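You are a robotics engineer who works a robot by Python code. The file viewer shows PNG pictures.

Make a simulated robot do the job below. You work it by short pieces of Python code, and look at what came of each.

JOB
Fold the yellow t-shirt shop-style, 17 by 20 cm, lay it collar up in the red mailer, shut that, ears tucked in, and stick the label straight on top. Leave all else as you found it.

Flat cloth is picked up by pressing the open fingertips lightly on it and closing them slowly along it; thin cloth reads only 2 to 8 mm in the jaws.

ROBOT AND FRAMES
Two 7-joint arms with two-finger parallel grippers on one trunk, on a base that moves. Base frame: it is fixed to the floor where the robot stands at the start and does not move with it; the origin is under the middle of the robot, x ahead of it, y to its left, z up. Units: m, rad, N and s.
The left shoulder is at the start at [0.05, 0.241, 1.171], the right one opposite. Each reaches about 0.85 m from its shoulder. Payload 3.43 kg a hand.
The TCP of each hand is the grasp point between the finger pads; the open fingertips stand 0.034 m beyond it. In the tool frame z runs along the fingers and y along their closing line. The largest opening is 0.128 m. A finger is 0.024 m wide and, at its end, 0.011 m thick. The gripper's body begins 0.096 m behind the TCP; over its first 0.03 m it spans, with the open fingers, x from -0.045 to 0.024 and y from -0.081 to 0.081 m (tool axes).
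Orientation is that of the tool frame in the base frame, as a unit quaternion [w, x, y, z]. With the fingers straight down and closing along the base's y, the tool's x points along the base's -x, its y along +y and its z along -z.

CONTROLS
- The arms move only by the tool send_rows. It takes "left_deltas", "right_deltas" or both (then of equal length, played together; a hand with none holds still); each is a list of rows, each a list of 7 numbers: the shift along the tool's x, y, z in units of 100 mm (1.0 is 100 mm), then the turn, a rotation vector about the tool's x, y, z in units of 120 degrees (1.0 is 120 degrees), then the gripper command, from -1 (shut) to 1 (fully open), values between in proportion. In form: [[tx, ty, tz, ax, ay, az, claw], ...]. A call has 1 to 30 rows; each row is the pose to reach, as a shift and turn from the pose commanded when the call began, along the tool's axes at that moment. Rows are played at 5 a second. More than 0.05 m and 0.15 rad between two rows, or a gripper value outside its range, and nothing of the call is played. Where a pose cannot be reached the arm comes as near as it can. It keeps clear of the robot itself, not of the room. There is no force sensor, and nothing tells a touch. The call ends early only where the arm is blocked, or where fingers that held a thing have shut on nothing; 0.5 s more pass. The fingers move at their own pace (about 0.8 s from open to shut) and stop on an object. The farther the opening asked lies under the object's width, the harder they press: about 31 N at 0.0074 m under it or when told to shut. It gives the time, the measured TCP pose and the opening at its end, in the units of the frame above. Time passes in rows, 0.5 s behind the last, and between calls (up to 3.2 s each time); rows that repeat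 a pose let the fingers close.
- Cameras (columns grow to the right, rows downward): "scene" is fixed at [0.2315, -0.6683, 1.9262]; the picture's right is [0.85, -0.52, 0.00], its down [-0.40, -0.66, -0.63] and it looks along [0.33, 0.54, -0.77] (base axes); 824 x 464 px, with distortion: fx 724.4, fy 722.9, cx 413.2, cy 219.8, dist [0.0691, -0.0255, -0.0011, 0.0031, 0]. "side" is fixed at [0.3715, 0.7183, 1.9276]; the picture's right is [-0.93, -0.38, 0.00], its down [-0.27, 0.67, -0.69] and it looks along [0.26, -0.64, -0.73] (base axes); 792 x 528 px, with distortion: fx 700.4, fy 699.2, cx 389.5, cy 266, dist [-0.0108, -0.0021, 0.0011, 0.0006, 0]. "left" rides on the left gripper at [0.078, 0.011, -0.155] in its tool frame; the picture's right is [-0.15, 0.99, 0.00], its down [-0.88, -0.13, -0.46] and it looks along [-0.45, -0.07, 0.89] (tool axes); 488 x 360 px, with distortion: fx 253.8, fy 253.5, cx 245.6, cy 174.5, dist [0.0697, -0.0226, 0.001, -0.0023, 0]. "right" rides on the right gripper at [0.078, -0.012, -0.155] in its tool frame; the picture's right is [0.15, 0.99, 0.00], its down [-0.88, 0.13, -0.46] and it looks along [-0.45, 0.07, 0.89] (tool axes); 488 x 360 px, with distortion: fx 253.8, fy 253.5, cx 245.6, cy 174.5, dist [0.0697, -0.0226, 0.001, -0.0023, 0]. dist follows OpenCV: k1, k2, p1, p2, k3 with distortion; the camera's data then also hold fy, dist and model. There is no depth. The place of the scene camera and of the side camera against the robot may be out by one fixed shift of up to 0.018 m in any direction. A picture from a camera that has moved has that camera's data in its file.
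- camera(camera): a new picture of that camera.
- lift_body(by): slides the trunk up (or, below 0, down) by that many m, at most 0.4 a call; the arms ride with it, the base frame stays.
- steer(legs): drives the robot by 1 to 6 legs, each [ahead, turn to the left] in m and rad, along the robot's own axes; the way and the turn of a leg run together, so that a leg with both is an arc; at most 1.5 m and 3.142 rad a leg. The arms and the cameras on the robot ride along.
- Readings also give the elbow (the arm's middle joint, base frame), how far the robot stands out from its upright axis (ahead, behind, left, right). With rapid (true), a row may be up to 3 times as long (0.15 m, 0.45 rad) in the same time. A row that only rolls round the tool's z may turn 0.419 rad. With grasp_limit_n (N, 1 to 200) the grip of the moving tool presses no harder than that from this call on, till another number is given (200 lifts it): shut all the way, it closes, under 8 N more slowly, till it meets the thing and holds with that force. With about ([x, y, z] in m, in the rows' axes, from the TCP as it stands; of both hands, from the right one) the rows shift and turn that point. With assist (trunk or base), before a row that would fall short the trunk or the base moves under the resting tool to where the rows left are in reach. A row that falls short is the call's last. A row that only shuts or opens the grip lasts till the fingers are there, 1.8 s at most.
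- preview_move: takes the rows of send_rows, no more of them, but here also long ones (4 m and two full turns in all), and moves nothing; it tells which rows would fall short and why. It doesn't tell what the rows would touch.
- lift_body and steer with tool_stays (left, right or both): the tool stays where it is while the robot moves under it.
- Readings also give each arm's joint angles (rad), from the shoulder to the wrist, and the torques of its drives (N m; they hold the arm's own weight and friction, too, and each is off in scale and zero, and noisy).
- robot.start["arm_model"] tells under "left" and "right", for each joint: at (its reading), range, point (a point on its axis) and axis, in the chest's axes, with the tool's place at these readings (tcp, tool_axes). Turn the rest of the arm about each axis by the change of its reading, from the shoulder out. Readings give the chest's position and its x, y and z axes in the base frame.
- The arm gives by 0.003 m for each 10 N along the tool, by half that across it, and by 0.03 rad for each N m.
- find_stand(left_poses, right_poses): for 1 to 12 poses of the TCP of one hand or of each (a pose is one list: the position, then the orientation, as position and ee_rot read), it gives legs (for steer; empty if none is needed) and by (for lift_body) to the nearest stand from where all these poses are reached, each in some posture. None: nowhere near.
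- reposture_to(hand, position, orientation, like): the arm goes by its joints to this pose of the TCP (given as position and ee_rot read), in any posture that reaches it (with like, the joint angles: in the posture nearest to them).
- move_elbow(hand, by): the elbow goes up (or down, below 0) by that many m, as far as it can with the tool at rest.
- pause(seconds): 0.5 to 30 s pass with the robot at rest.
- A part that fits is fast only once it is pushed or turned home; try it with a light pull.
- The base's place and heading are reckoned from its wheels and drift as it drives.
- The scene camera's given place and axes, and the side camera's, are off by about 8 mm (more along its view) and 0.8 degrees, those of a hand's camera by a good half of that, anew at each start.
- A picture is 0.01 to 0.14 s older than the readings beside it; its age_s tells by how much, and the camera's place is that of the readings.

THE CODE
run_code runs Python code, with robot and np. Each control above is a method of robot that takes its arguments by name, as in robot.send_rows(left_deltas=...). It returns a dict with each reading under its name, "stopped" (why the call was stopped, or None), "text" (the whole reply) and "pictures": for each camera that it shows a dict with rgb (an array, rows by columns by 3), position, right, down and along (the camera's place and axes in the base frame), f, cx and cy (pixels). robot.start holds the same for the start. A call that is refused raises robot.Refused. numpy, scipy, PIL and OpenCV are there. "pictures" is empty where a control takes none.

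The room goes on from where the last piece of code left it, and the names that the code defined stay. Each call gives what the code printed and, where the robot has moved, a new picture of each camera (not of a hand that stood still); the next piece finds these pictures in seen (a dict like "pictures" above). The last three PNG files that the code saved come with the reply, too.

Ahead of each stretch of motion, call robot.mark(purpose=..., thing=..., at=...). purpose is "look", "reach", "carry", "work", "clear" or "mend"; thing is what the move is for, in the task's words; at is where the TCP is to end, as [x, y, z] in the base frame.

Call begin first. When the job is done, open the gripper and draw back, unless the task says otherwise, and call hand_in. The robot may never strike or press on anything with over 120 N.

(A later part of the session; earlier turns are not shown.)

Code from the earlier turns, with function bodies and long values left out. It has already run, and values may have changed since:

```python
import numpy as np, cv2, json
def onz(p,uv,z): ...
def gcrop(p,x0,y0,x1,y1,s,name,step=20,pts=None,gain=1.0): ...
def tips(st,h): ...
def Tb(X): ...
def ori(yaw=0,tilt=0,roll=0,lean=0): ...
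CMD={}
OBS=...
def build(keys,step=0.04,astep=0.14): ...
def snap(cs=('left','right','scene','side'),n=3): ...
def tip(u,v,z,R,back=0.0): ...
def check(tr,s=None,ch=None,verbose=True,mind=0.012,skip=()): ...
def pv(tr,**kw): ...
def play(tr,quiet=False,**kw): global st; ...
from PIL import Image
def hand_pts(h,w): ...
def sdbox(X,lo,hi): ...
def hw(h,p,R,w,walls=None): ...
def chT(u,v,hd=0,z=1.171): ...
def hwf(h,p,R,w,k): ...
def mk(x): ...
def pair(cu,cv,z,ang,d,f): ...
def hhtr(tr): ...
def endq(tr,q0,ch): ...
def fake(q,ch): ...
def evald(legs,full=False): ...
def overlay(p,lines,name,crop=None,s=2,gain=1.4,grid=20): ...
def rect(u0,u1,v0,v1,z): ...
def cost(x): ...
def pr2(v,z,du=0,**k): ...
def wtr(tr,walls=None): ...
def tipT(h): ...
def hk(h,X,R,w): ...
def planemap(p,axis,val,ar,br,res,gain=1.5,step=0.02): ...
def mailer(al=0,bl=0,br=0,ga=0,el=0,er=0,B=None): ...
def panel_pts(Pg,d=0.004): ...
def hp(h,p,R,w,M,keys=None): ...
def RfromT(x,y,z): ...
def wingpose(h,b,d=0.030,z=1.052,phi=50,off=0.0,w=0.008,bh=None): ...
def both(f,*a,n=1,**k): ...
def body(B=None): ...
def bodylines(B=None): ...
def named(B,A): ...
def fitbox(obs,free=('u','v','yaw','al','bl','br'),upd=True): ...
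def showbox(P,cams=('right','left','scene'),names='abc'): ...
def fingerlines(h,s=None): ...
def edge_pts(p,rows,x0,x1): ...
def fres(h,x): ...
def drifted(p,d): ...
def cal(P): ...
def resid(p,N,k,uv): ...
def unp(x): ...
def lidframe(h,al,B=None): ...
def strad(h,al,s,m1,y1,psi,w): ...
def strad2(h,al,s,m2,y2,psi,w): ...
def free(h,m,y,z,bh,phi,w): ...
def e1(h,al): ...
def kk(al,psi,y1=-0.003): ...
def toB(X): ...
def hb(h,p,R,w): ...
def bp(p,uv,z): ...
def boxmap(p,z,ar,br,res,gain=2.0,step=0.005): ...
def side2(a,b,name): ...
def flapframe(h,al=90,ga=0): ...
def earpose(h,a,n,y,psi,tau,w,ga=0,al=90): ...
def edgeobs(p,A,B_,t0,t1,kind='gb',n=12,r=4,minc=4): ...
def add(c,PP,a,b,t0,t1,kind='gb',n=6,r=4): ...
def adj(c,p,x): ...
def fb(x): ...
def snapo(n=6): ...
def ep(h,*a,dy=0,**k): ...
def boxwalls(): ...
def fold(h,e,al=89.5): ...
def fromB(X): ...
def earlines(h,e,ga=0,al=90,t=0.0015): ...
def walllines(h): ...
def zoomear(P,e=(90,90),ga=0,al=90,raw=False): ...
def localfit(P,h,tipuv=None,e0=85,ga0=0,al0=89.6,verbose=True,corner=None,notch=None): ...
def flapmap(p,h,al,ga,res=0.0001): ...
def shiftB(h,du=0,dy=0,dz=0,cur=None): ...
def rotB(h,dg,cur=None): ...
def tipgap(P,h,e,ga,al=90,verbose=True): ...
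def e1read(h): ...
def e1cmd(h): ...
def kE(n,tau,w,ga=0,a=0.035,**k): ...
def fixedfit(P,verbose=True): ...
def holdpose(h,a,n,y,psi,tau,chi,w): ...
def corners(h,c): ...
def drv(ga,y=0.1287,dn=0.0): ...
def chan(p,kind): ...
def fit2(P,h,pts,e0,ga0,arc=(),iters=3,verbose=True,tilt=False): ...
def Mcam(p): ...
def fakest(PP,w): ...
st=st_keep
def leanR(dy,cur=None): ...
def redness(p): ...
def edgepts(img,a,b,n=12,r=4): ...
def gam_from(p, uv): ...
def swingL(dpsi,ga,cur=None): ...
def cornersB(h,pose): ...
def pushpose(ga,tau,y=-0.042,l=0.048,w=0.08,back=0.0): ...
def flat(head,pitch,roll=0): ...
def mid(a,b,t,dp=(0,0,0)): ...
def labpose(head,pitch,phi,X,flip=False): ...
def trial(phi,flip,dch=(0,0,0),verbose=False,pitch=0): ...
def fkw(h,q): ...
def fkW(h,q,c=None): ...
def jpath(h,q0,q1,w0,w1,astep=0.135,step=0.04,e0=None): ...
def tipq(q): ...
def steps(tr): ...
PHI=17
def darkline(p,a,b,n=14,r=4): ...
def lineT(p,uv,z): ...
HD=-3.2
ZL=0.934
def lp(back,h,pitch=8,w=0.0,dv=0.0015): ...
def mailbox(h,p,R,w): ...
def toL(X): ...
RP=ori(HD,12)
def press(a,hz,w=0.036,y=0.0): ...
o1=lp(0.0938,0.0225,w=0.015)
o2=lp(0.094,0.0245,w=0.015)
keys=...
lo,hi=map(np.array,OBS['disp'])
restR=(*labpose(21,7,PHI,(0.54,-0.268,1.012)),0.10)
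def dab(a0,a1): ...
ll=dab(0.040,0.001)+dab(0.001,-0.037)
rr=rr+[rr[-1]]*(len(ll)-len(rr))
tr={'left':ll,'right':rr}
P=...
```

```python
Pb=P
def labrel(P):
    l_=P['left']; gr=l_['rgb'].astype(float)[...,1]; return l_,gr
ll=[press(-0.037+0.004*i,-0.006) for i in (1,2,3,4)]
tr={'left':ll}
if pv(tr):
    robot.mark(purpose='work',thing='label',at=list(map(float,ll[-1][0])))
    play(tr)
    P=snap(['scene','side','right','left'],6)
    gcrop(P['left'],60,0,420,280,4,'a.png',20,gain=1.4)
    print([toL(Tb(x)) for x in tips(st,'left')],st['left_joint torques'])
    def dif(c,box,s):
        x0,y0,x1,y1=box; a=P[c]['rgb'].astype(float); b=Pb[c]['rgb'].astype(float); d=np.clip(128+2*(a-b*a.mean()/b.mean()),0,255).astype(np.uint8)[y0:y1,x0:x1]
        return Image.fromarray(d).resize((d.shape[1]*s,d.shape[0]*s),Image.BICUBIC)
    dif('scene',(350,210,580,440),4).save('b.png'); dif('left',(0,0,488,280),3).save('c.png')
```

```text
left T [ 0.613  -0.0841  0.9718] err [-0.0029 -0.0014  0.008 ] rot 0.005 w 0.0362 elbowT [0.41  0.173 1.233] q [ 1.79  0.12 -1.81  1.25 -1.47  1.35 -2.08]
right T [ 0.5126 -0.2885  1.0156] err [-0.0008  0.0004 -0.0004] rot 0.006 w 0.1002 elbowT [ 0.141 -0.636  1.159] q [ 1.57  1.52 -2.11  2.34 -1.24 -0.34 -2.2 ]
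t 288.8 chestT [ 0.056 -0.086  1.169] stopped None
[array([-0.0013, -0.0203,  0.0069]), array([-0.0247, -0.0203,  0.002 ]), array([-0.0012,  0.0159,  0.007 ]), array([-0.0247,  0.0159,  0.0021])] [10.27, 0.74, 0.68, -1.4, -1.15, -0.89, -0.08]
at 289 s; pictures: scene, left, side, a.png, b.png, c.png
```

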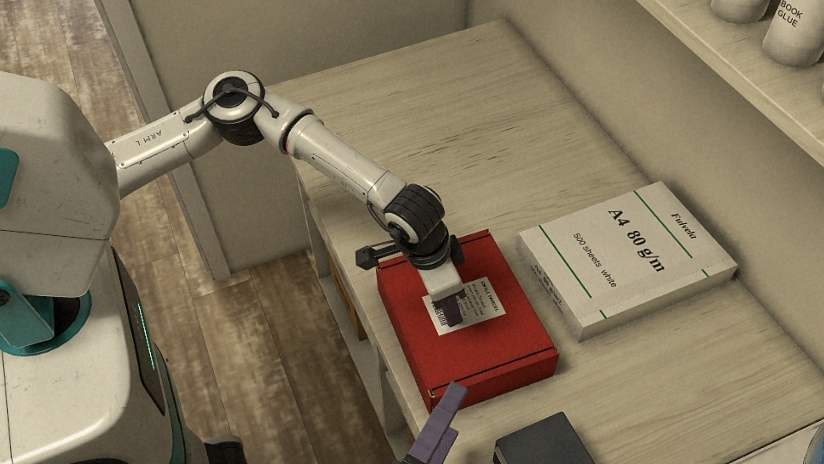

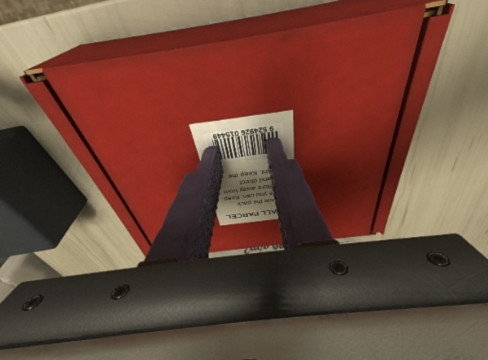

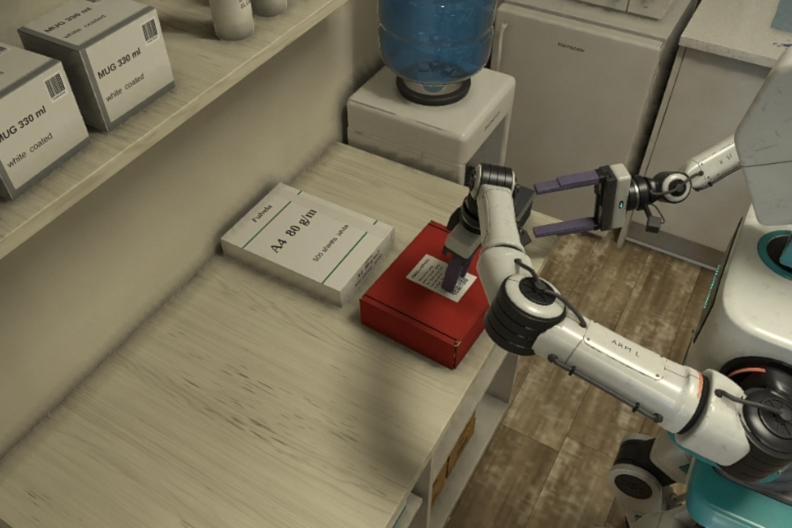

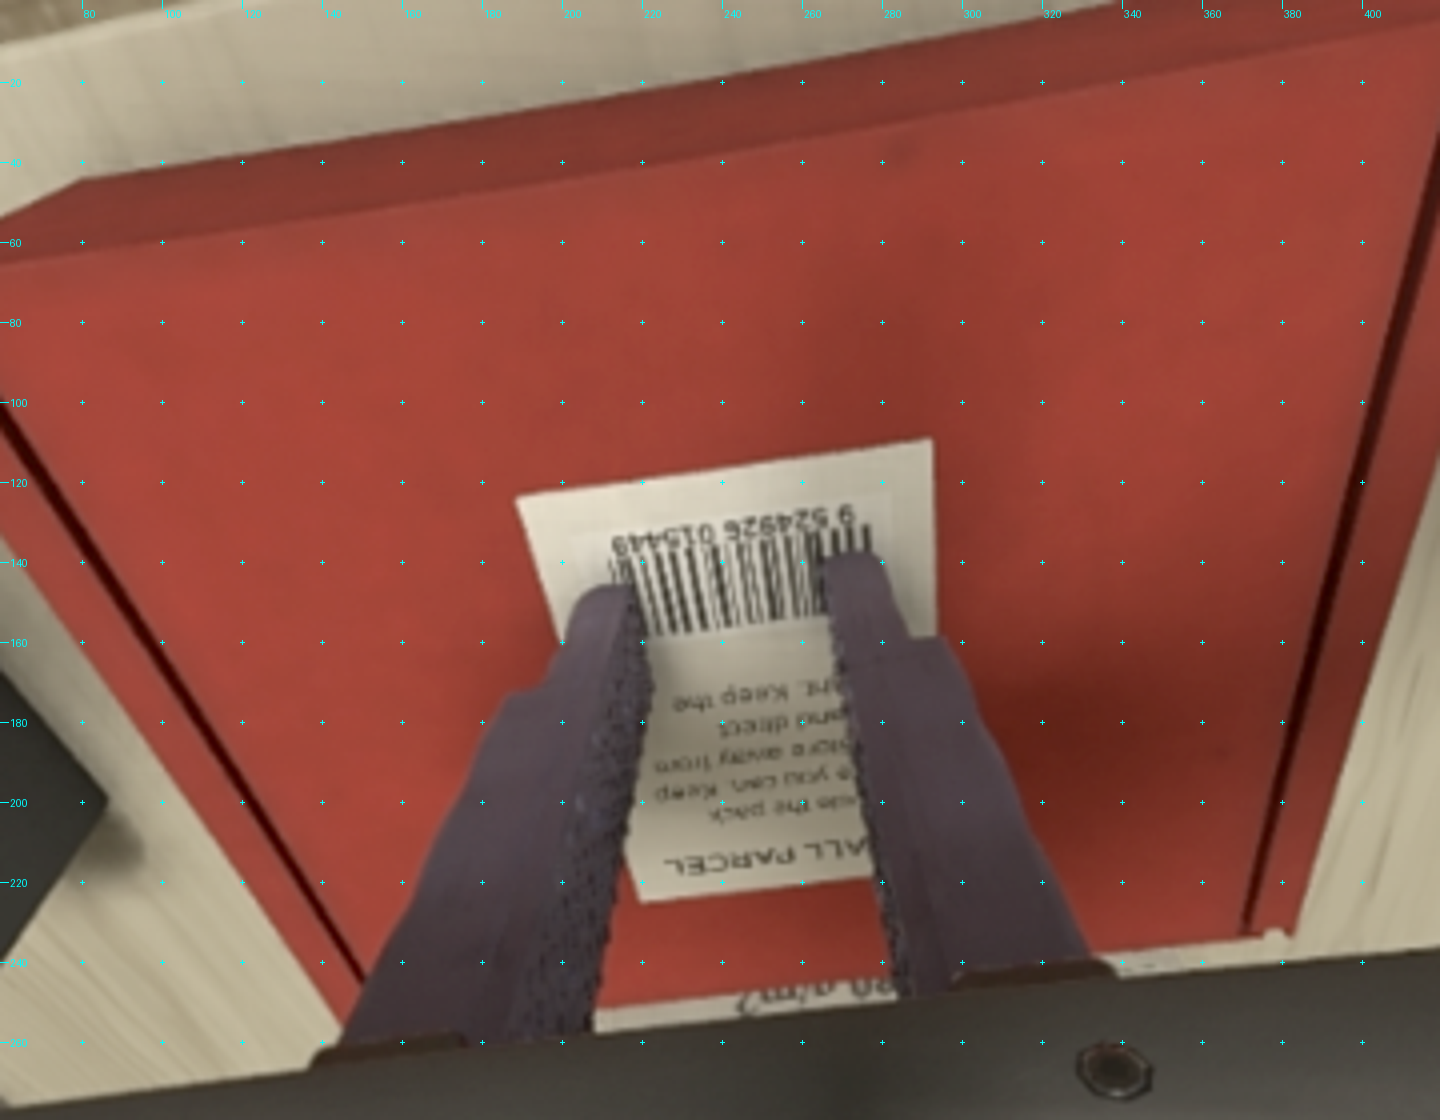

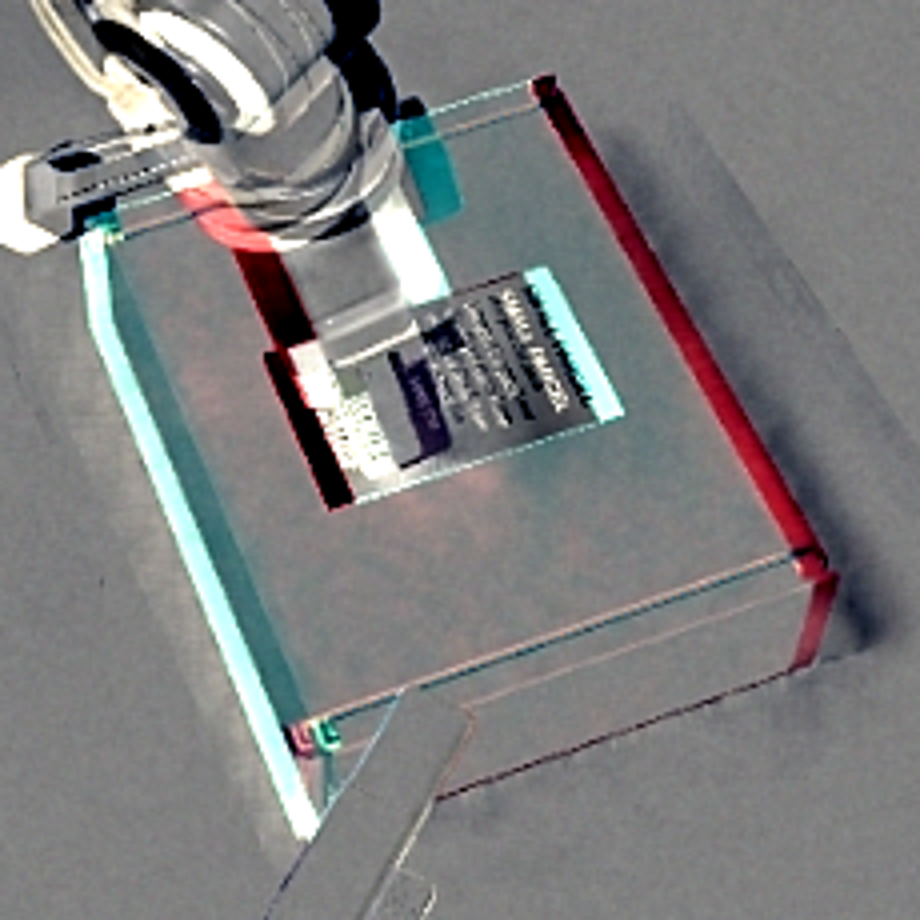

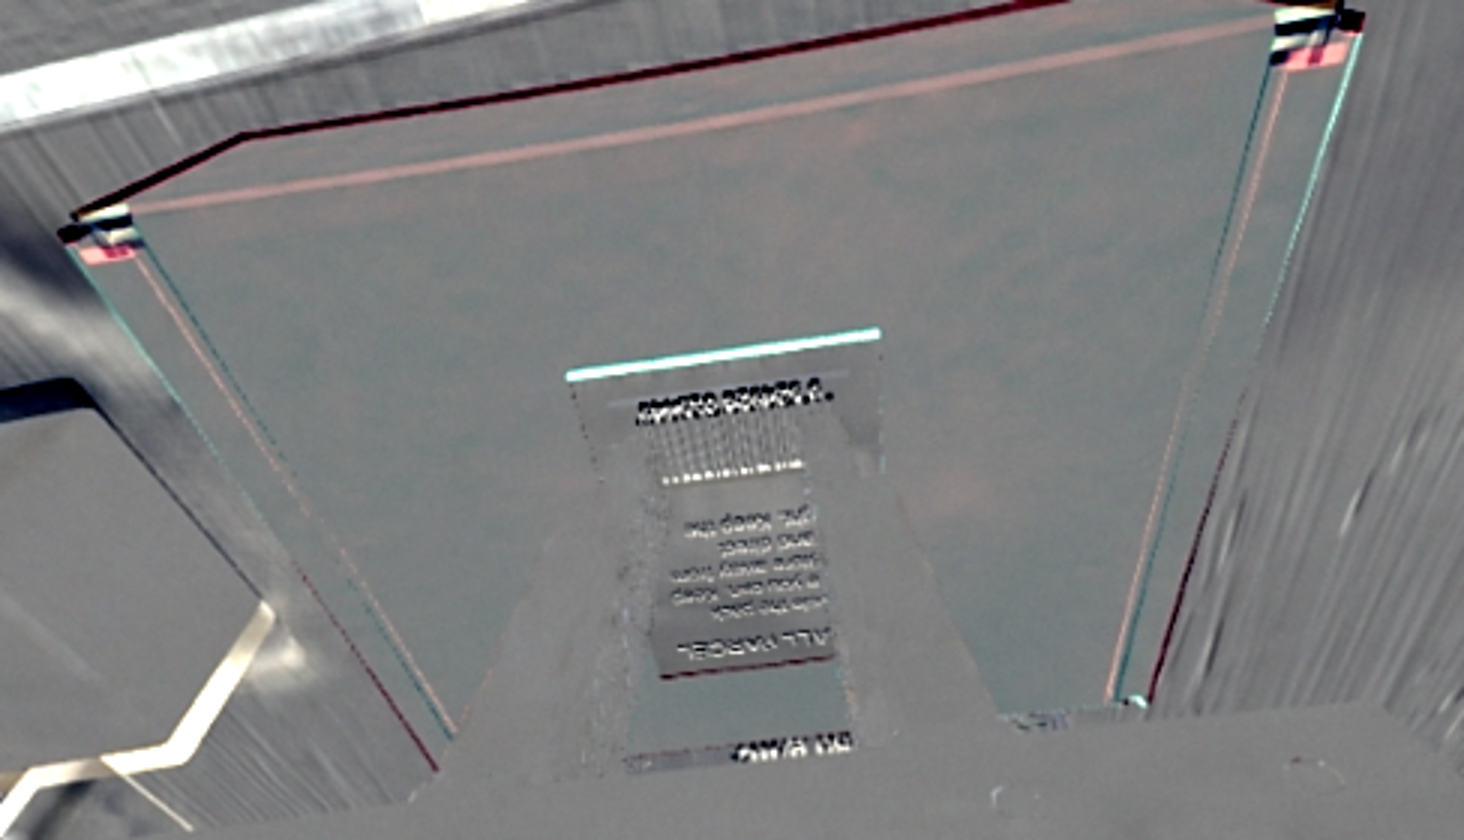

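```python
RE=ori(HD-8,14); endL=(tip(0.56,0.07,1.06,RE),RE,0.10)
keys=[{'left':press(-0.0245,0.004),'n':1},{'left':press(-0.026,0.03,w=0.045,y=0.008),'n':1},{'left':(tip(0.59,-0.03,1.015,RP),mid(CMD['left'],endL,0.35)[1],0.07),'n':2},{'left':endL,'n':4}]
tr=build(keys)
if check(tr,skip=('lid','box','table')) and pv(tr):
    robot.mark(purpose='clear',thing='red mailer with its label',at=list(map(float,endL[0])))
    play(tr)
    P=snap(['scene','side','right','left'],8)
    gcrop(P['scene'],350,210,590,440,5,'a.png',20,gain=1.4)
    gcrop(P['side'],340,190,560,380,5,'b.png',20,gain=1.4)
    gcrop(P['right'],50,0,260,200,5,'c.png',20,gain=1.8)
```

```text
left n 8 ikerr 0.0000 {} q [ 2.04  0.67 -1.7   1.73 -1.36  1.51 -2.29] elbowT [0.333 0.333 1.284]
arm-arm (0.212, 0) OK
left T [0.5529 0.0708 1.093 ] err [ 0.001  -0.0008  0.    ] rot 0.002 w 0.1002 elbowT [0.333 0.332 1.288] q [ 2.06  0.66 -1.73  1.74 -1.35  1.5  -2.28]
right T [ 0.5143 -0.2885  1.0147] err [ 0.0008  0.0003 -0.0013] rot 0.006 w 0.1002 elbowT [ 0.141 -0.636  1.16 ] q [ 1.57  1.52 -2.11  2.33 -1.24 -0.35 -2.2 ]
t 291.0 chestT [ 0.058 -0.086  1.17 ] stopped None
at 291 s; pictures: scene, left, side, a.png, b.png, c.png
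```

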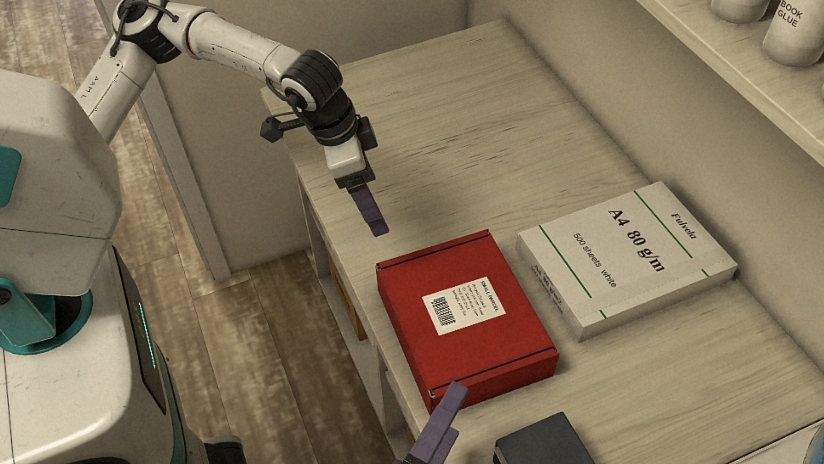

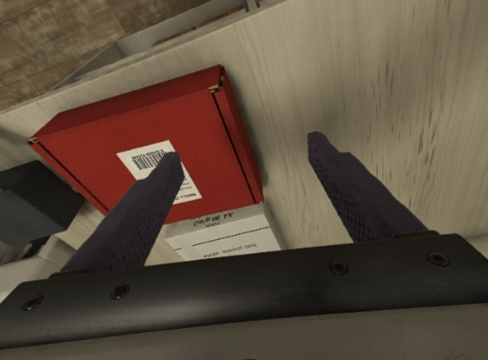

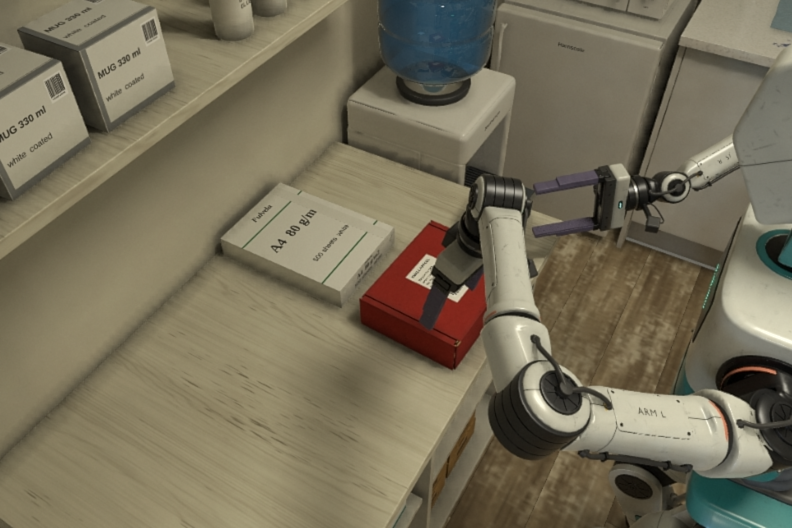

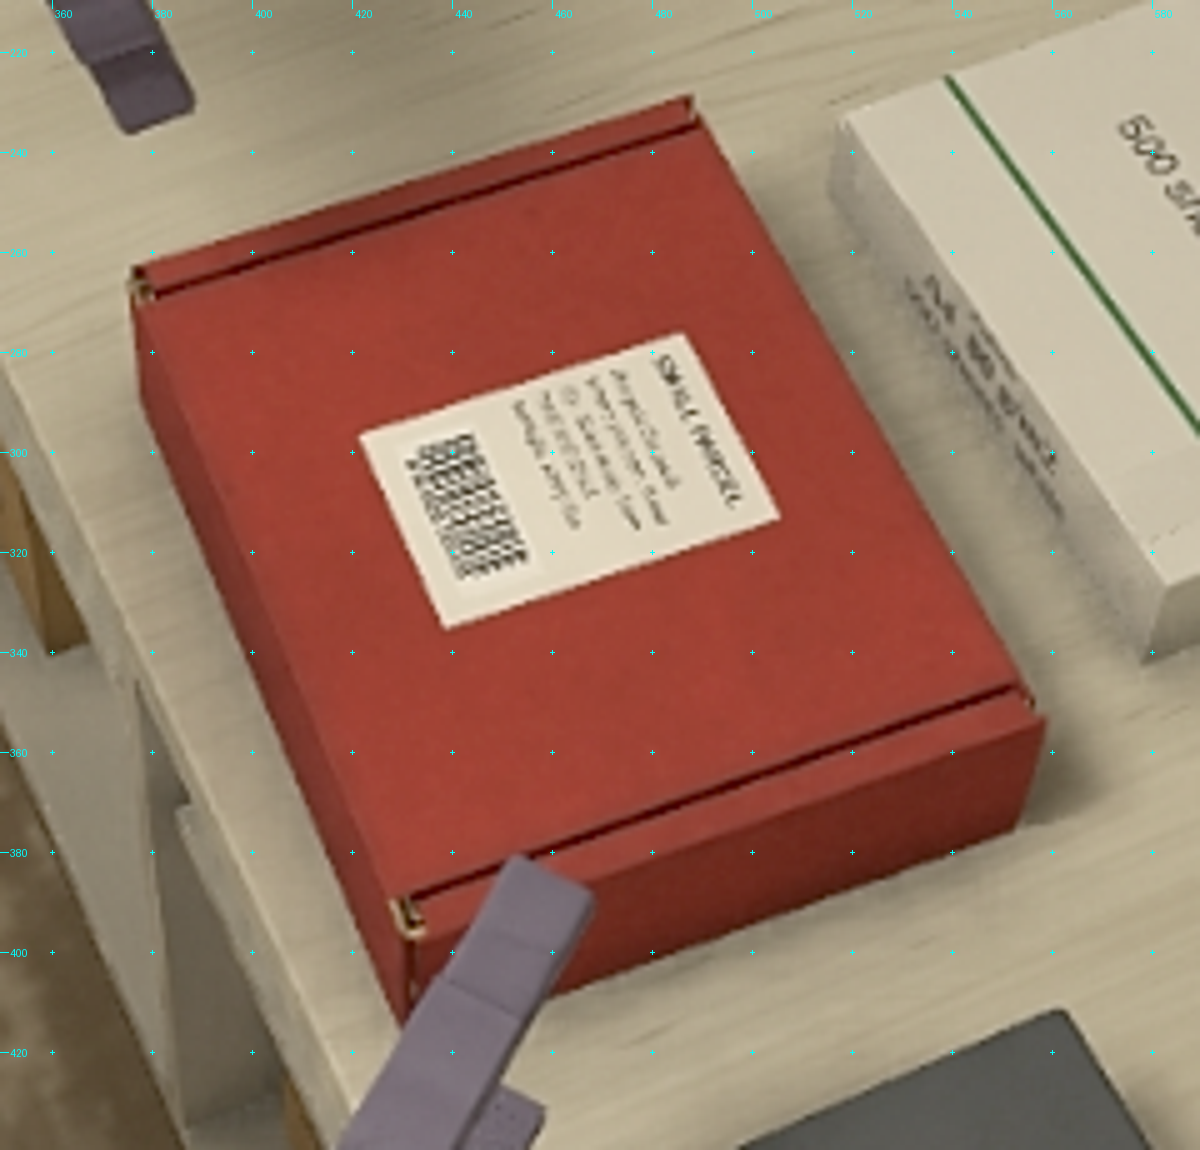

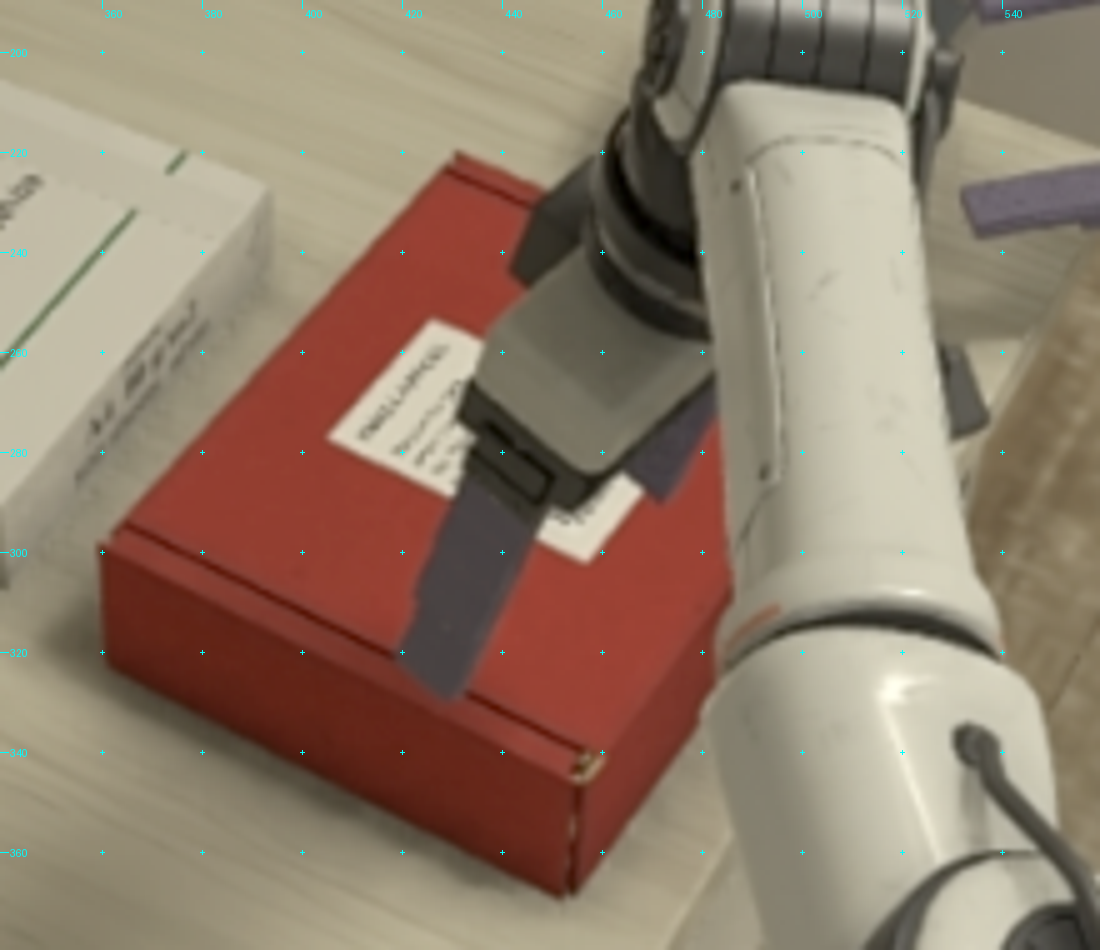

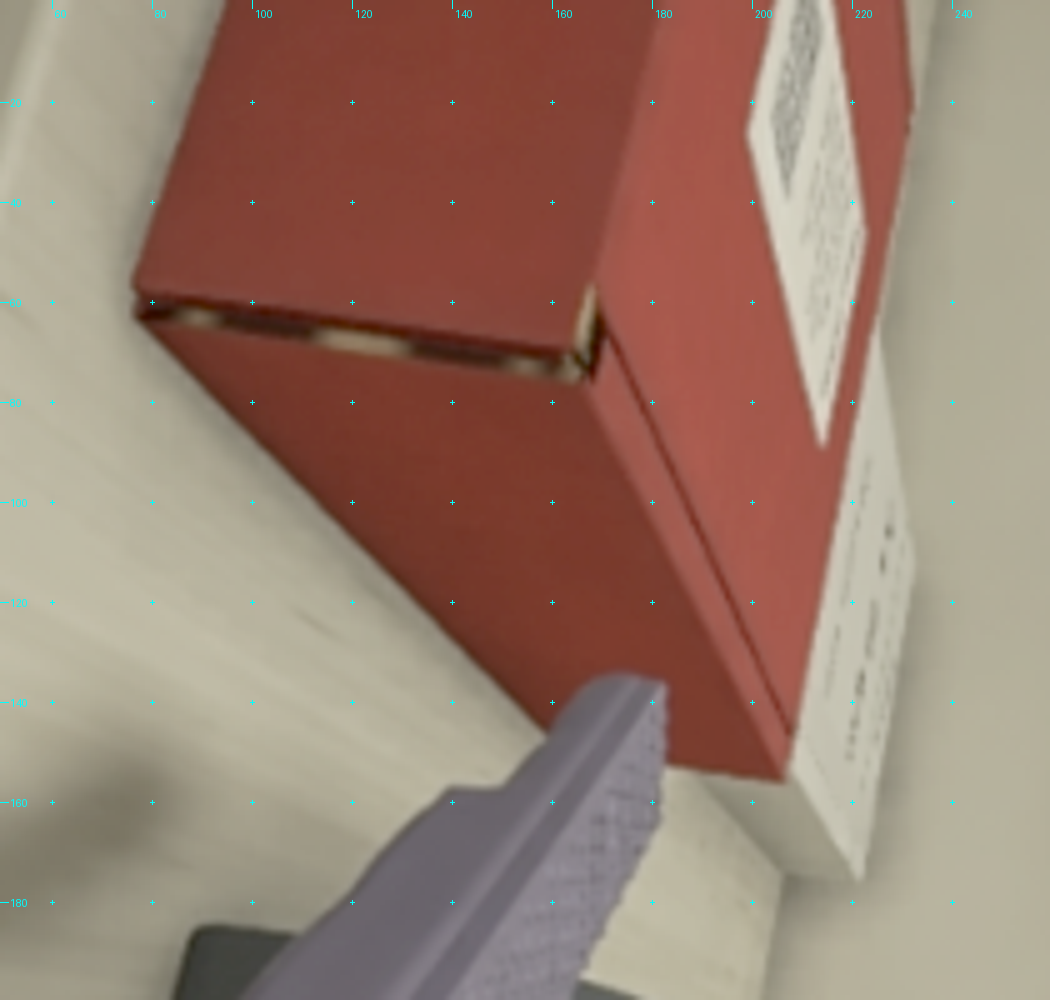

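```python
endR=(*labpose(27,7,PHI,(0.53,-0.30,1.10)),0.10)
tr=build([{'right':endR,'n':4}])
if check(tr,skip=('lid','box','table')) and pv(tr):
    robot.mark(purpose='clear',thing='red mailer with its label',at=list(map(float,endR[0])))
    play(tr)
P=snap(['scene','side','right','left'],8)
c_=P['scene']; gr=c_['rgb'].astype(float)[...,1]
for nm,a,b in (('left edge',(426,295.3),(482,277.4)),('right edge',(443,333.8),(501,314.6)),('near edge',(423,300),(437,331)),('far edge',(488.3,279.5),(503.5,309.5))):
    print(nm,lineT(c_,edgepts(gr,a,b,10,2.5),ZL))
print('lid gaps',lineT(c_,darkline(c_,(385,266.8),(485,235.5)),0.933),lineT(c_,darkline(c_,(470,375.8),(548,348.3)),0.933))
Cn=np.array([Tb(onz(c_,q,ZL)) for q in ((421.3,296.7),(486.3,276),(505.7,313.2),(438.5,335.3))]); print('label centre',Cn.mean(0)); f=fixedfit(P); print('lid centre',f[0]-0.1035*np.cos(f[2]),f[1]-0.1035*np.sin(f[2]))
for n,c in (('a.png','scene'),('b.png','side')):
    a=robot.start['pictures'][c]['rgb']; b=P[c]['rgb']; Image.fromarray(np.vstack([a,b]).astype(np.uint8)).save(n)
```

```text
right n 4 ikerr 0.0002 {} q [ 1.03  1.74 -1.23  2.32 -2.75 -0.19 -0.45] elbowT [ 0.084 -0.636  1.193]
arm-arm (0.354, 0) OK
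left T [0.5527 0.0703 1.093 ] err [ 0.0008 -0.0012  0.    ] rot 0.003 w 0.1002 elbowT [0.334 0.331 1.288] q [ 2.06  0.66 -1.73  1.73 -1.35  1.5  -2.28]
right T [ 0.5065 -0.3238  1.1031] err [ 0.0007 -0.0003 -0.0009] rot 0.005 w 0.1002 elbowT [ 0.085 -0.635  1.194] q [ 1.01  1.74 -1.22  2.31 -2.71 -0.19 -0.49]
t 292.8 chestT [ 0.058 -0.086  1.17 ] stopped None
left edge (array([ 0.6502, -0.0454]), np.float64(-3.4046723058069768), np.float64(0.0002939520632536474))
right edge (array([ 0.6448, -0.1217]), np.float64(-3.4398704589044753), np.float64(0.0001651193857870442))
near edge (array([ 0.5904, -0.0801]), np.float64(86.42467192244632), np.float64(0.00026081366402226825))
far edge (array([ 0.7052, -0.0875]), np.float64(86.45528306785982), np.float64(0.00016689644460019334))
lid gaps (array([0.6527, 0.0327]), np.float64(-3.00382216593029), np.float64(0.0002449765891052138)) (array([ 0.6665, -0.2027]), np.float64(-3.039376367749757), np.float64(0.00010097355126920864))
label centre [ 0.6478 -0.0837  0.934 ]
u 0.7468 v -0.0890 yaw -0.0581 tip -0.76 deg med 0.31 40
lid centre 0.6434721087774811 -0.08301062571136056
at 293 s; pictures: scene, right, side, a.png, b.png
```

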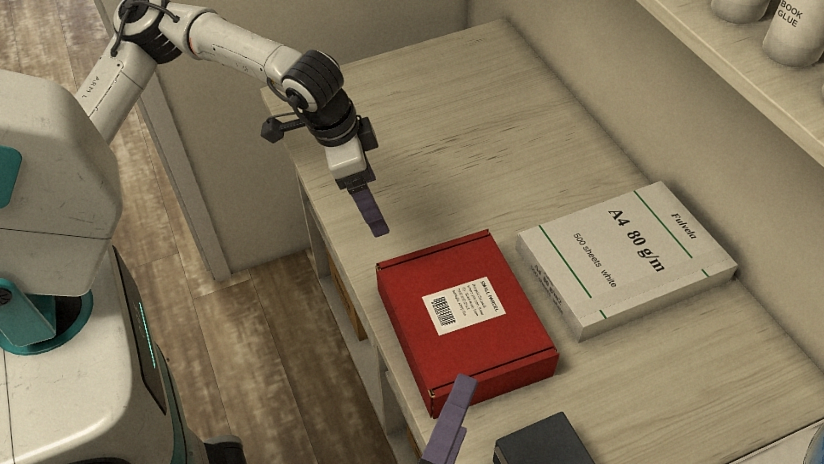

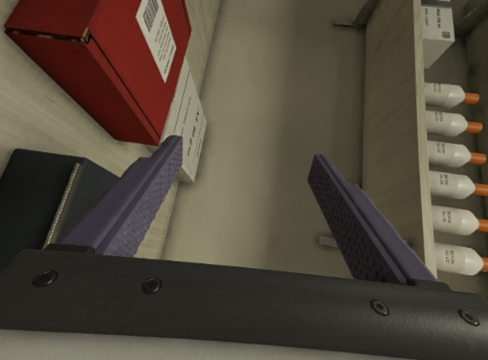

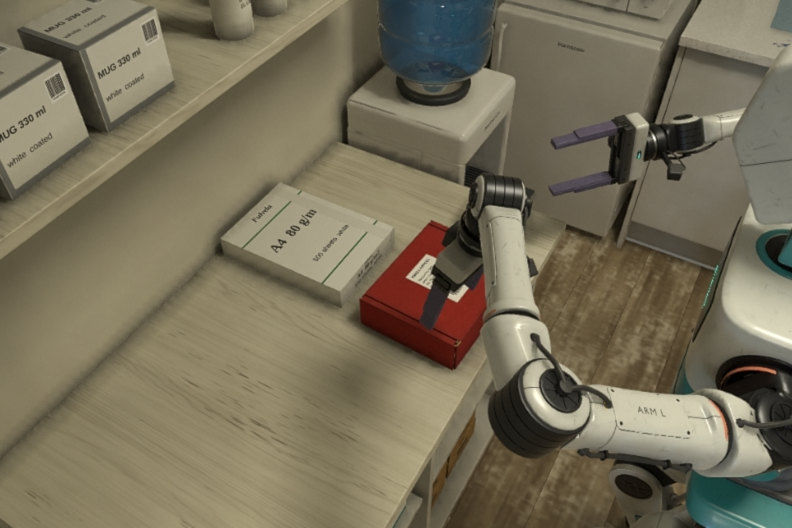

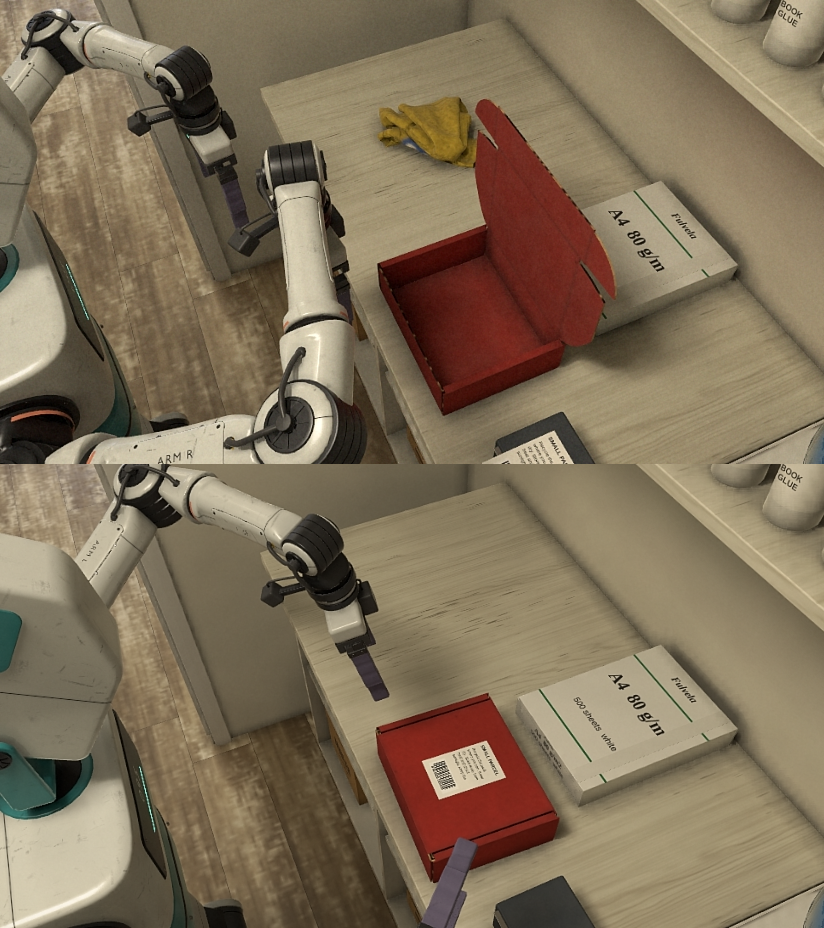

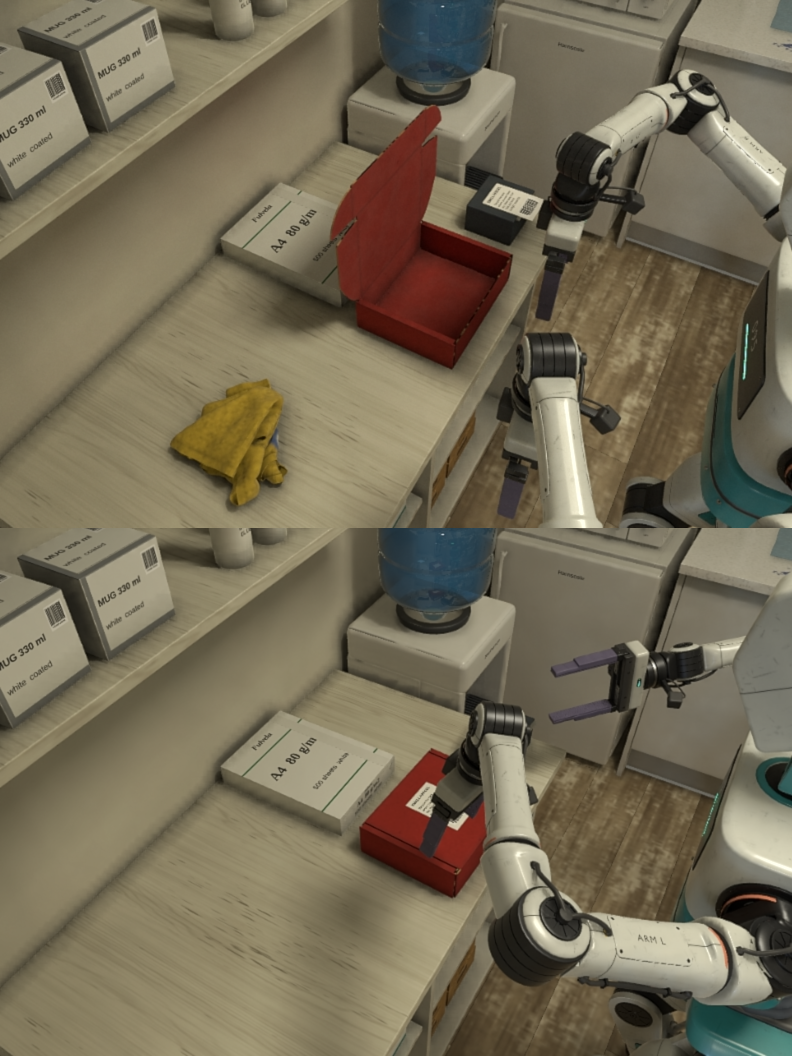

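Request:
hand_in()

```text
Handed in.
```

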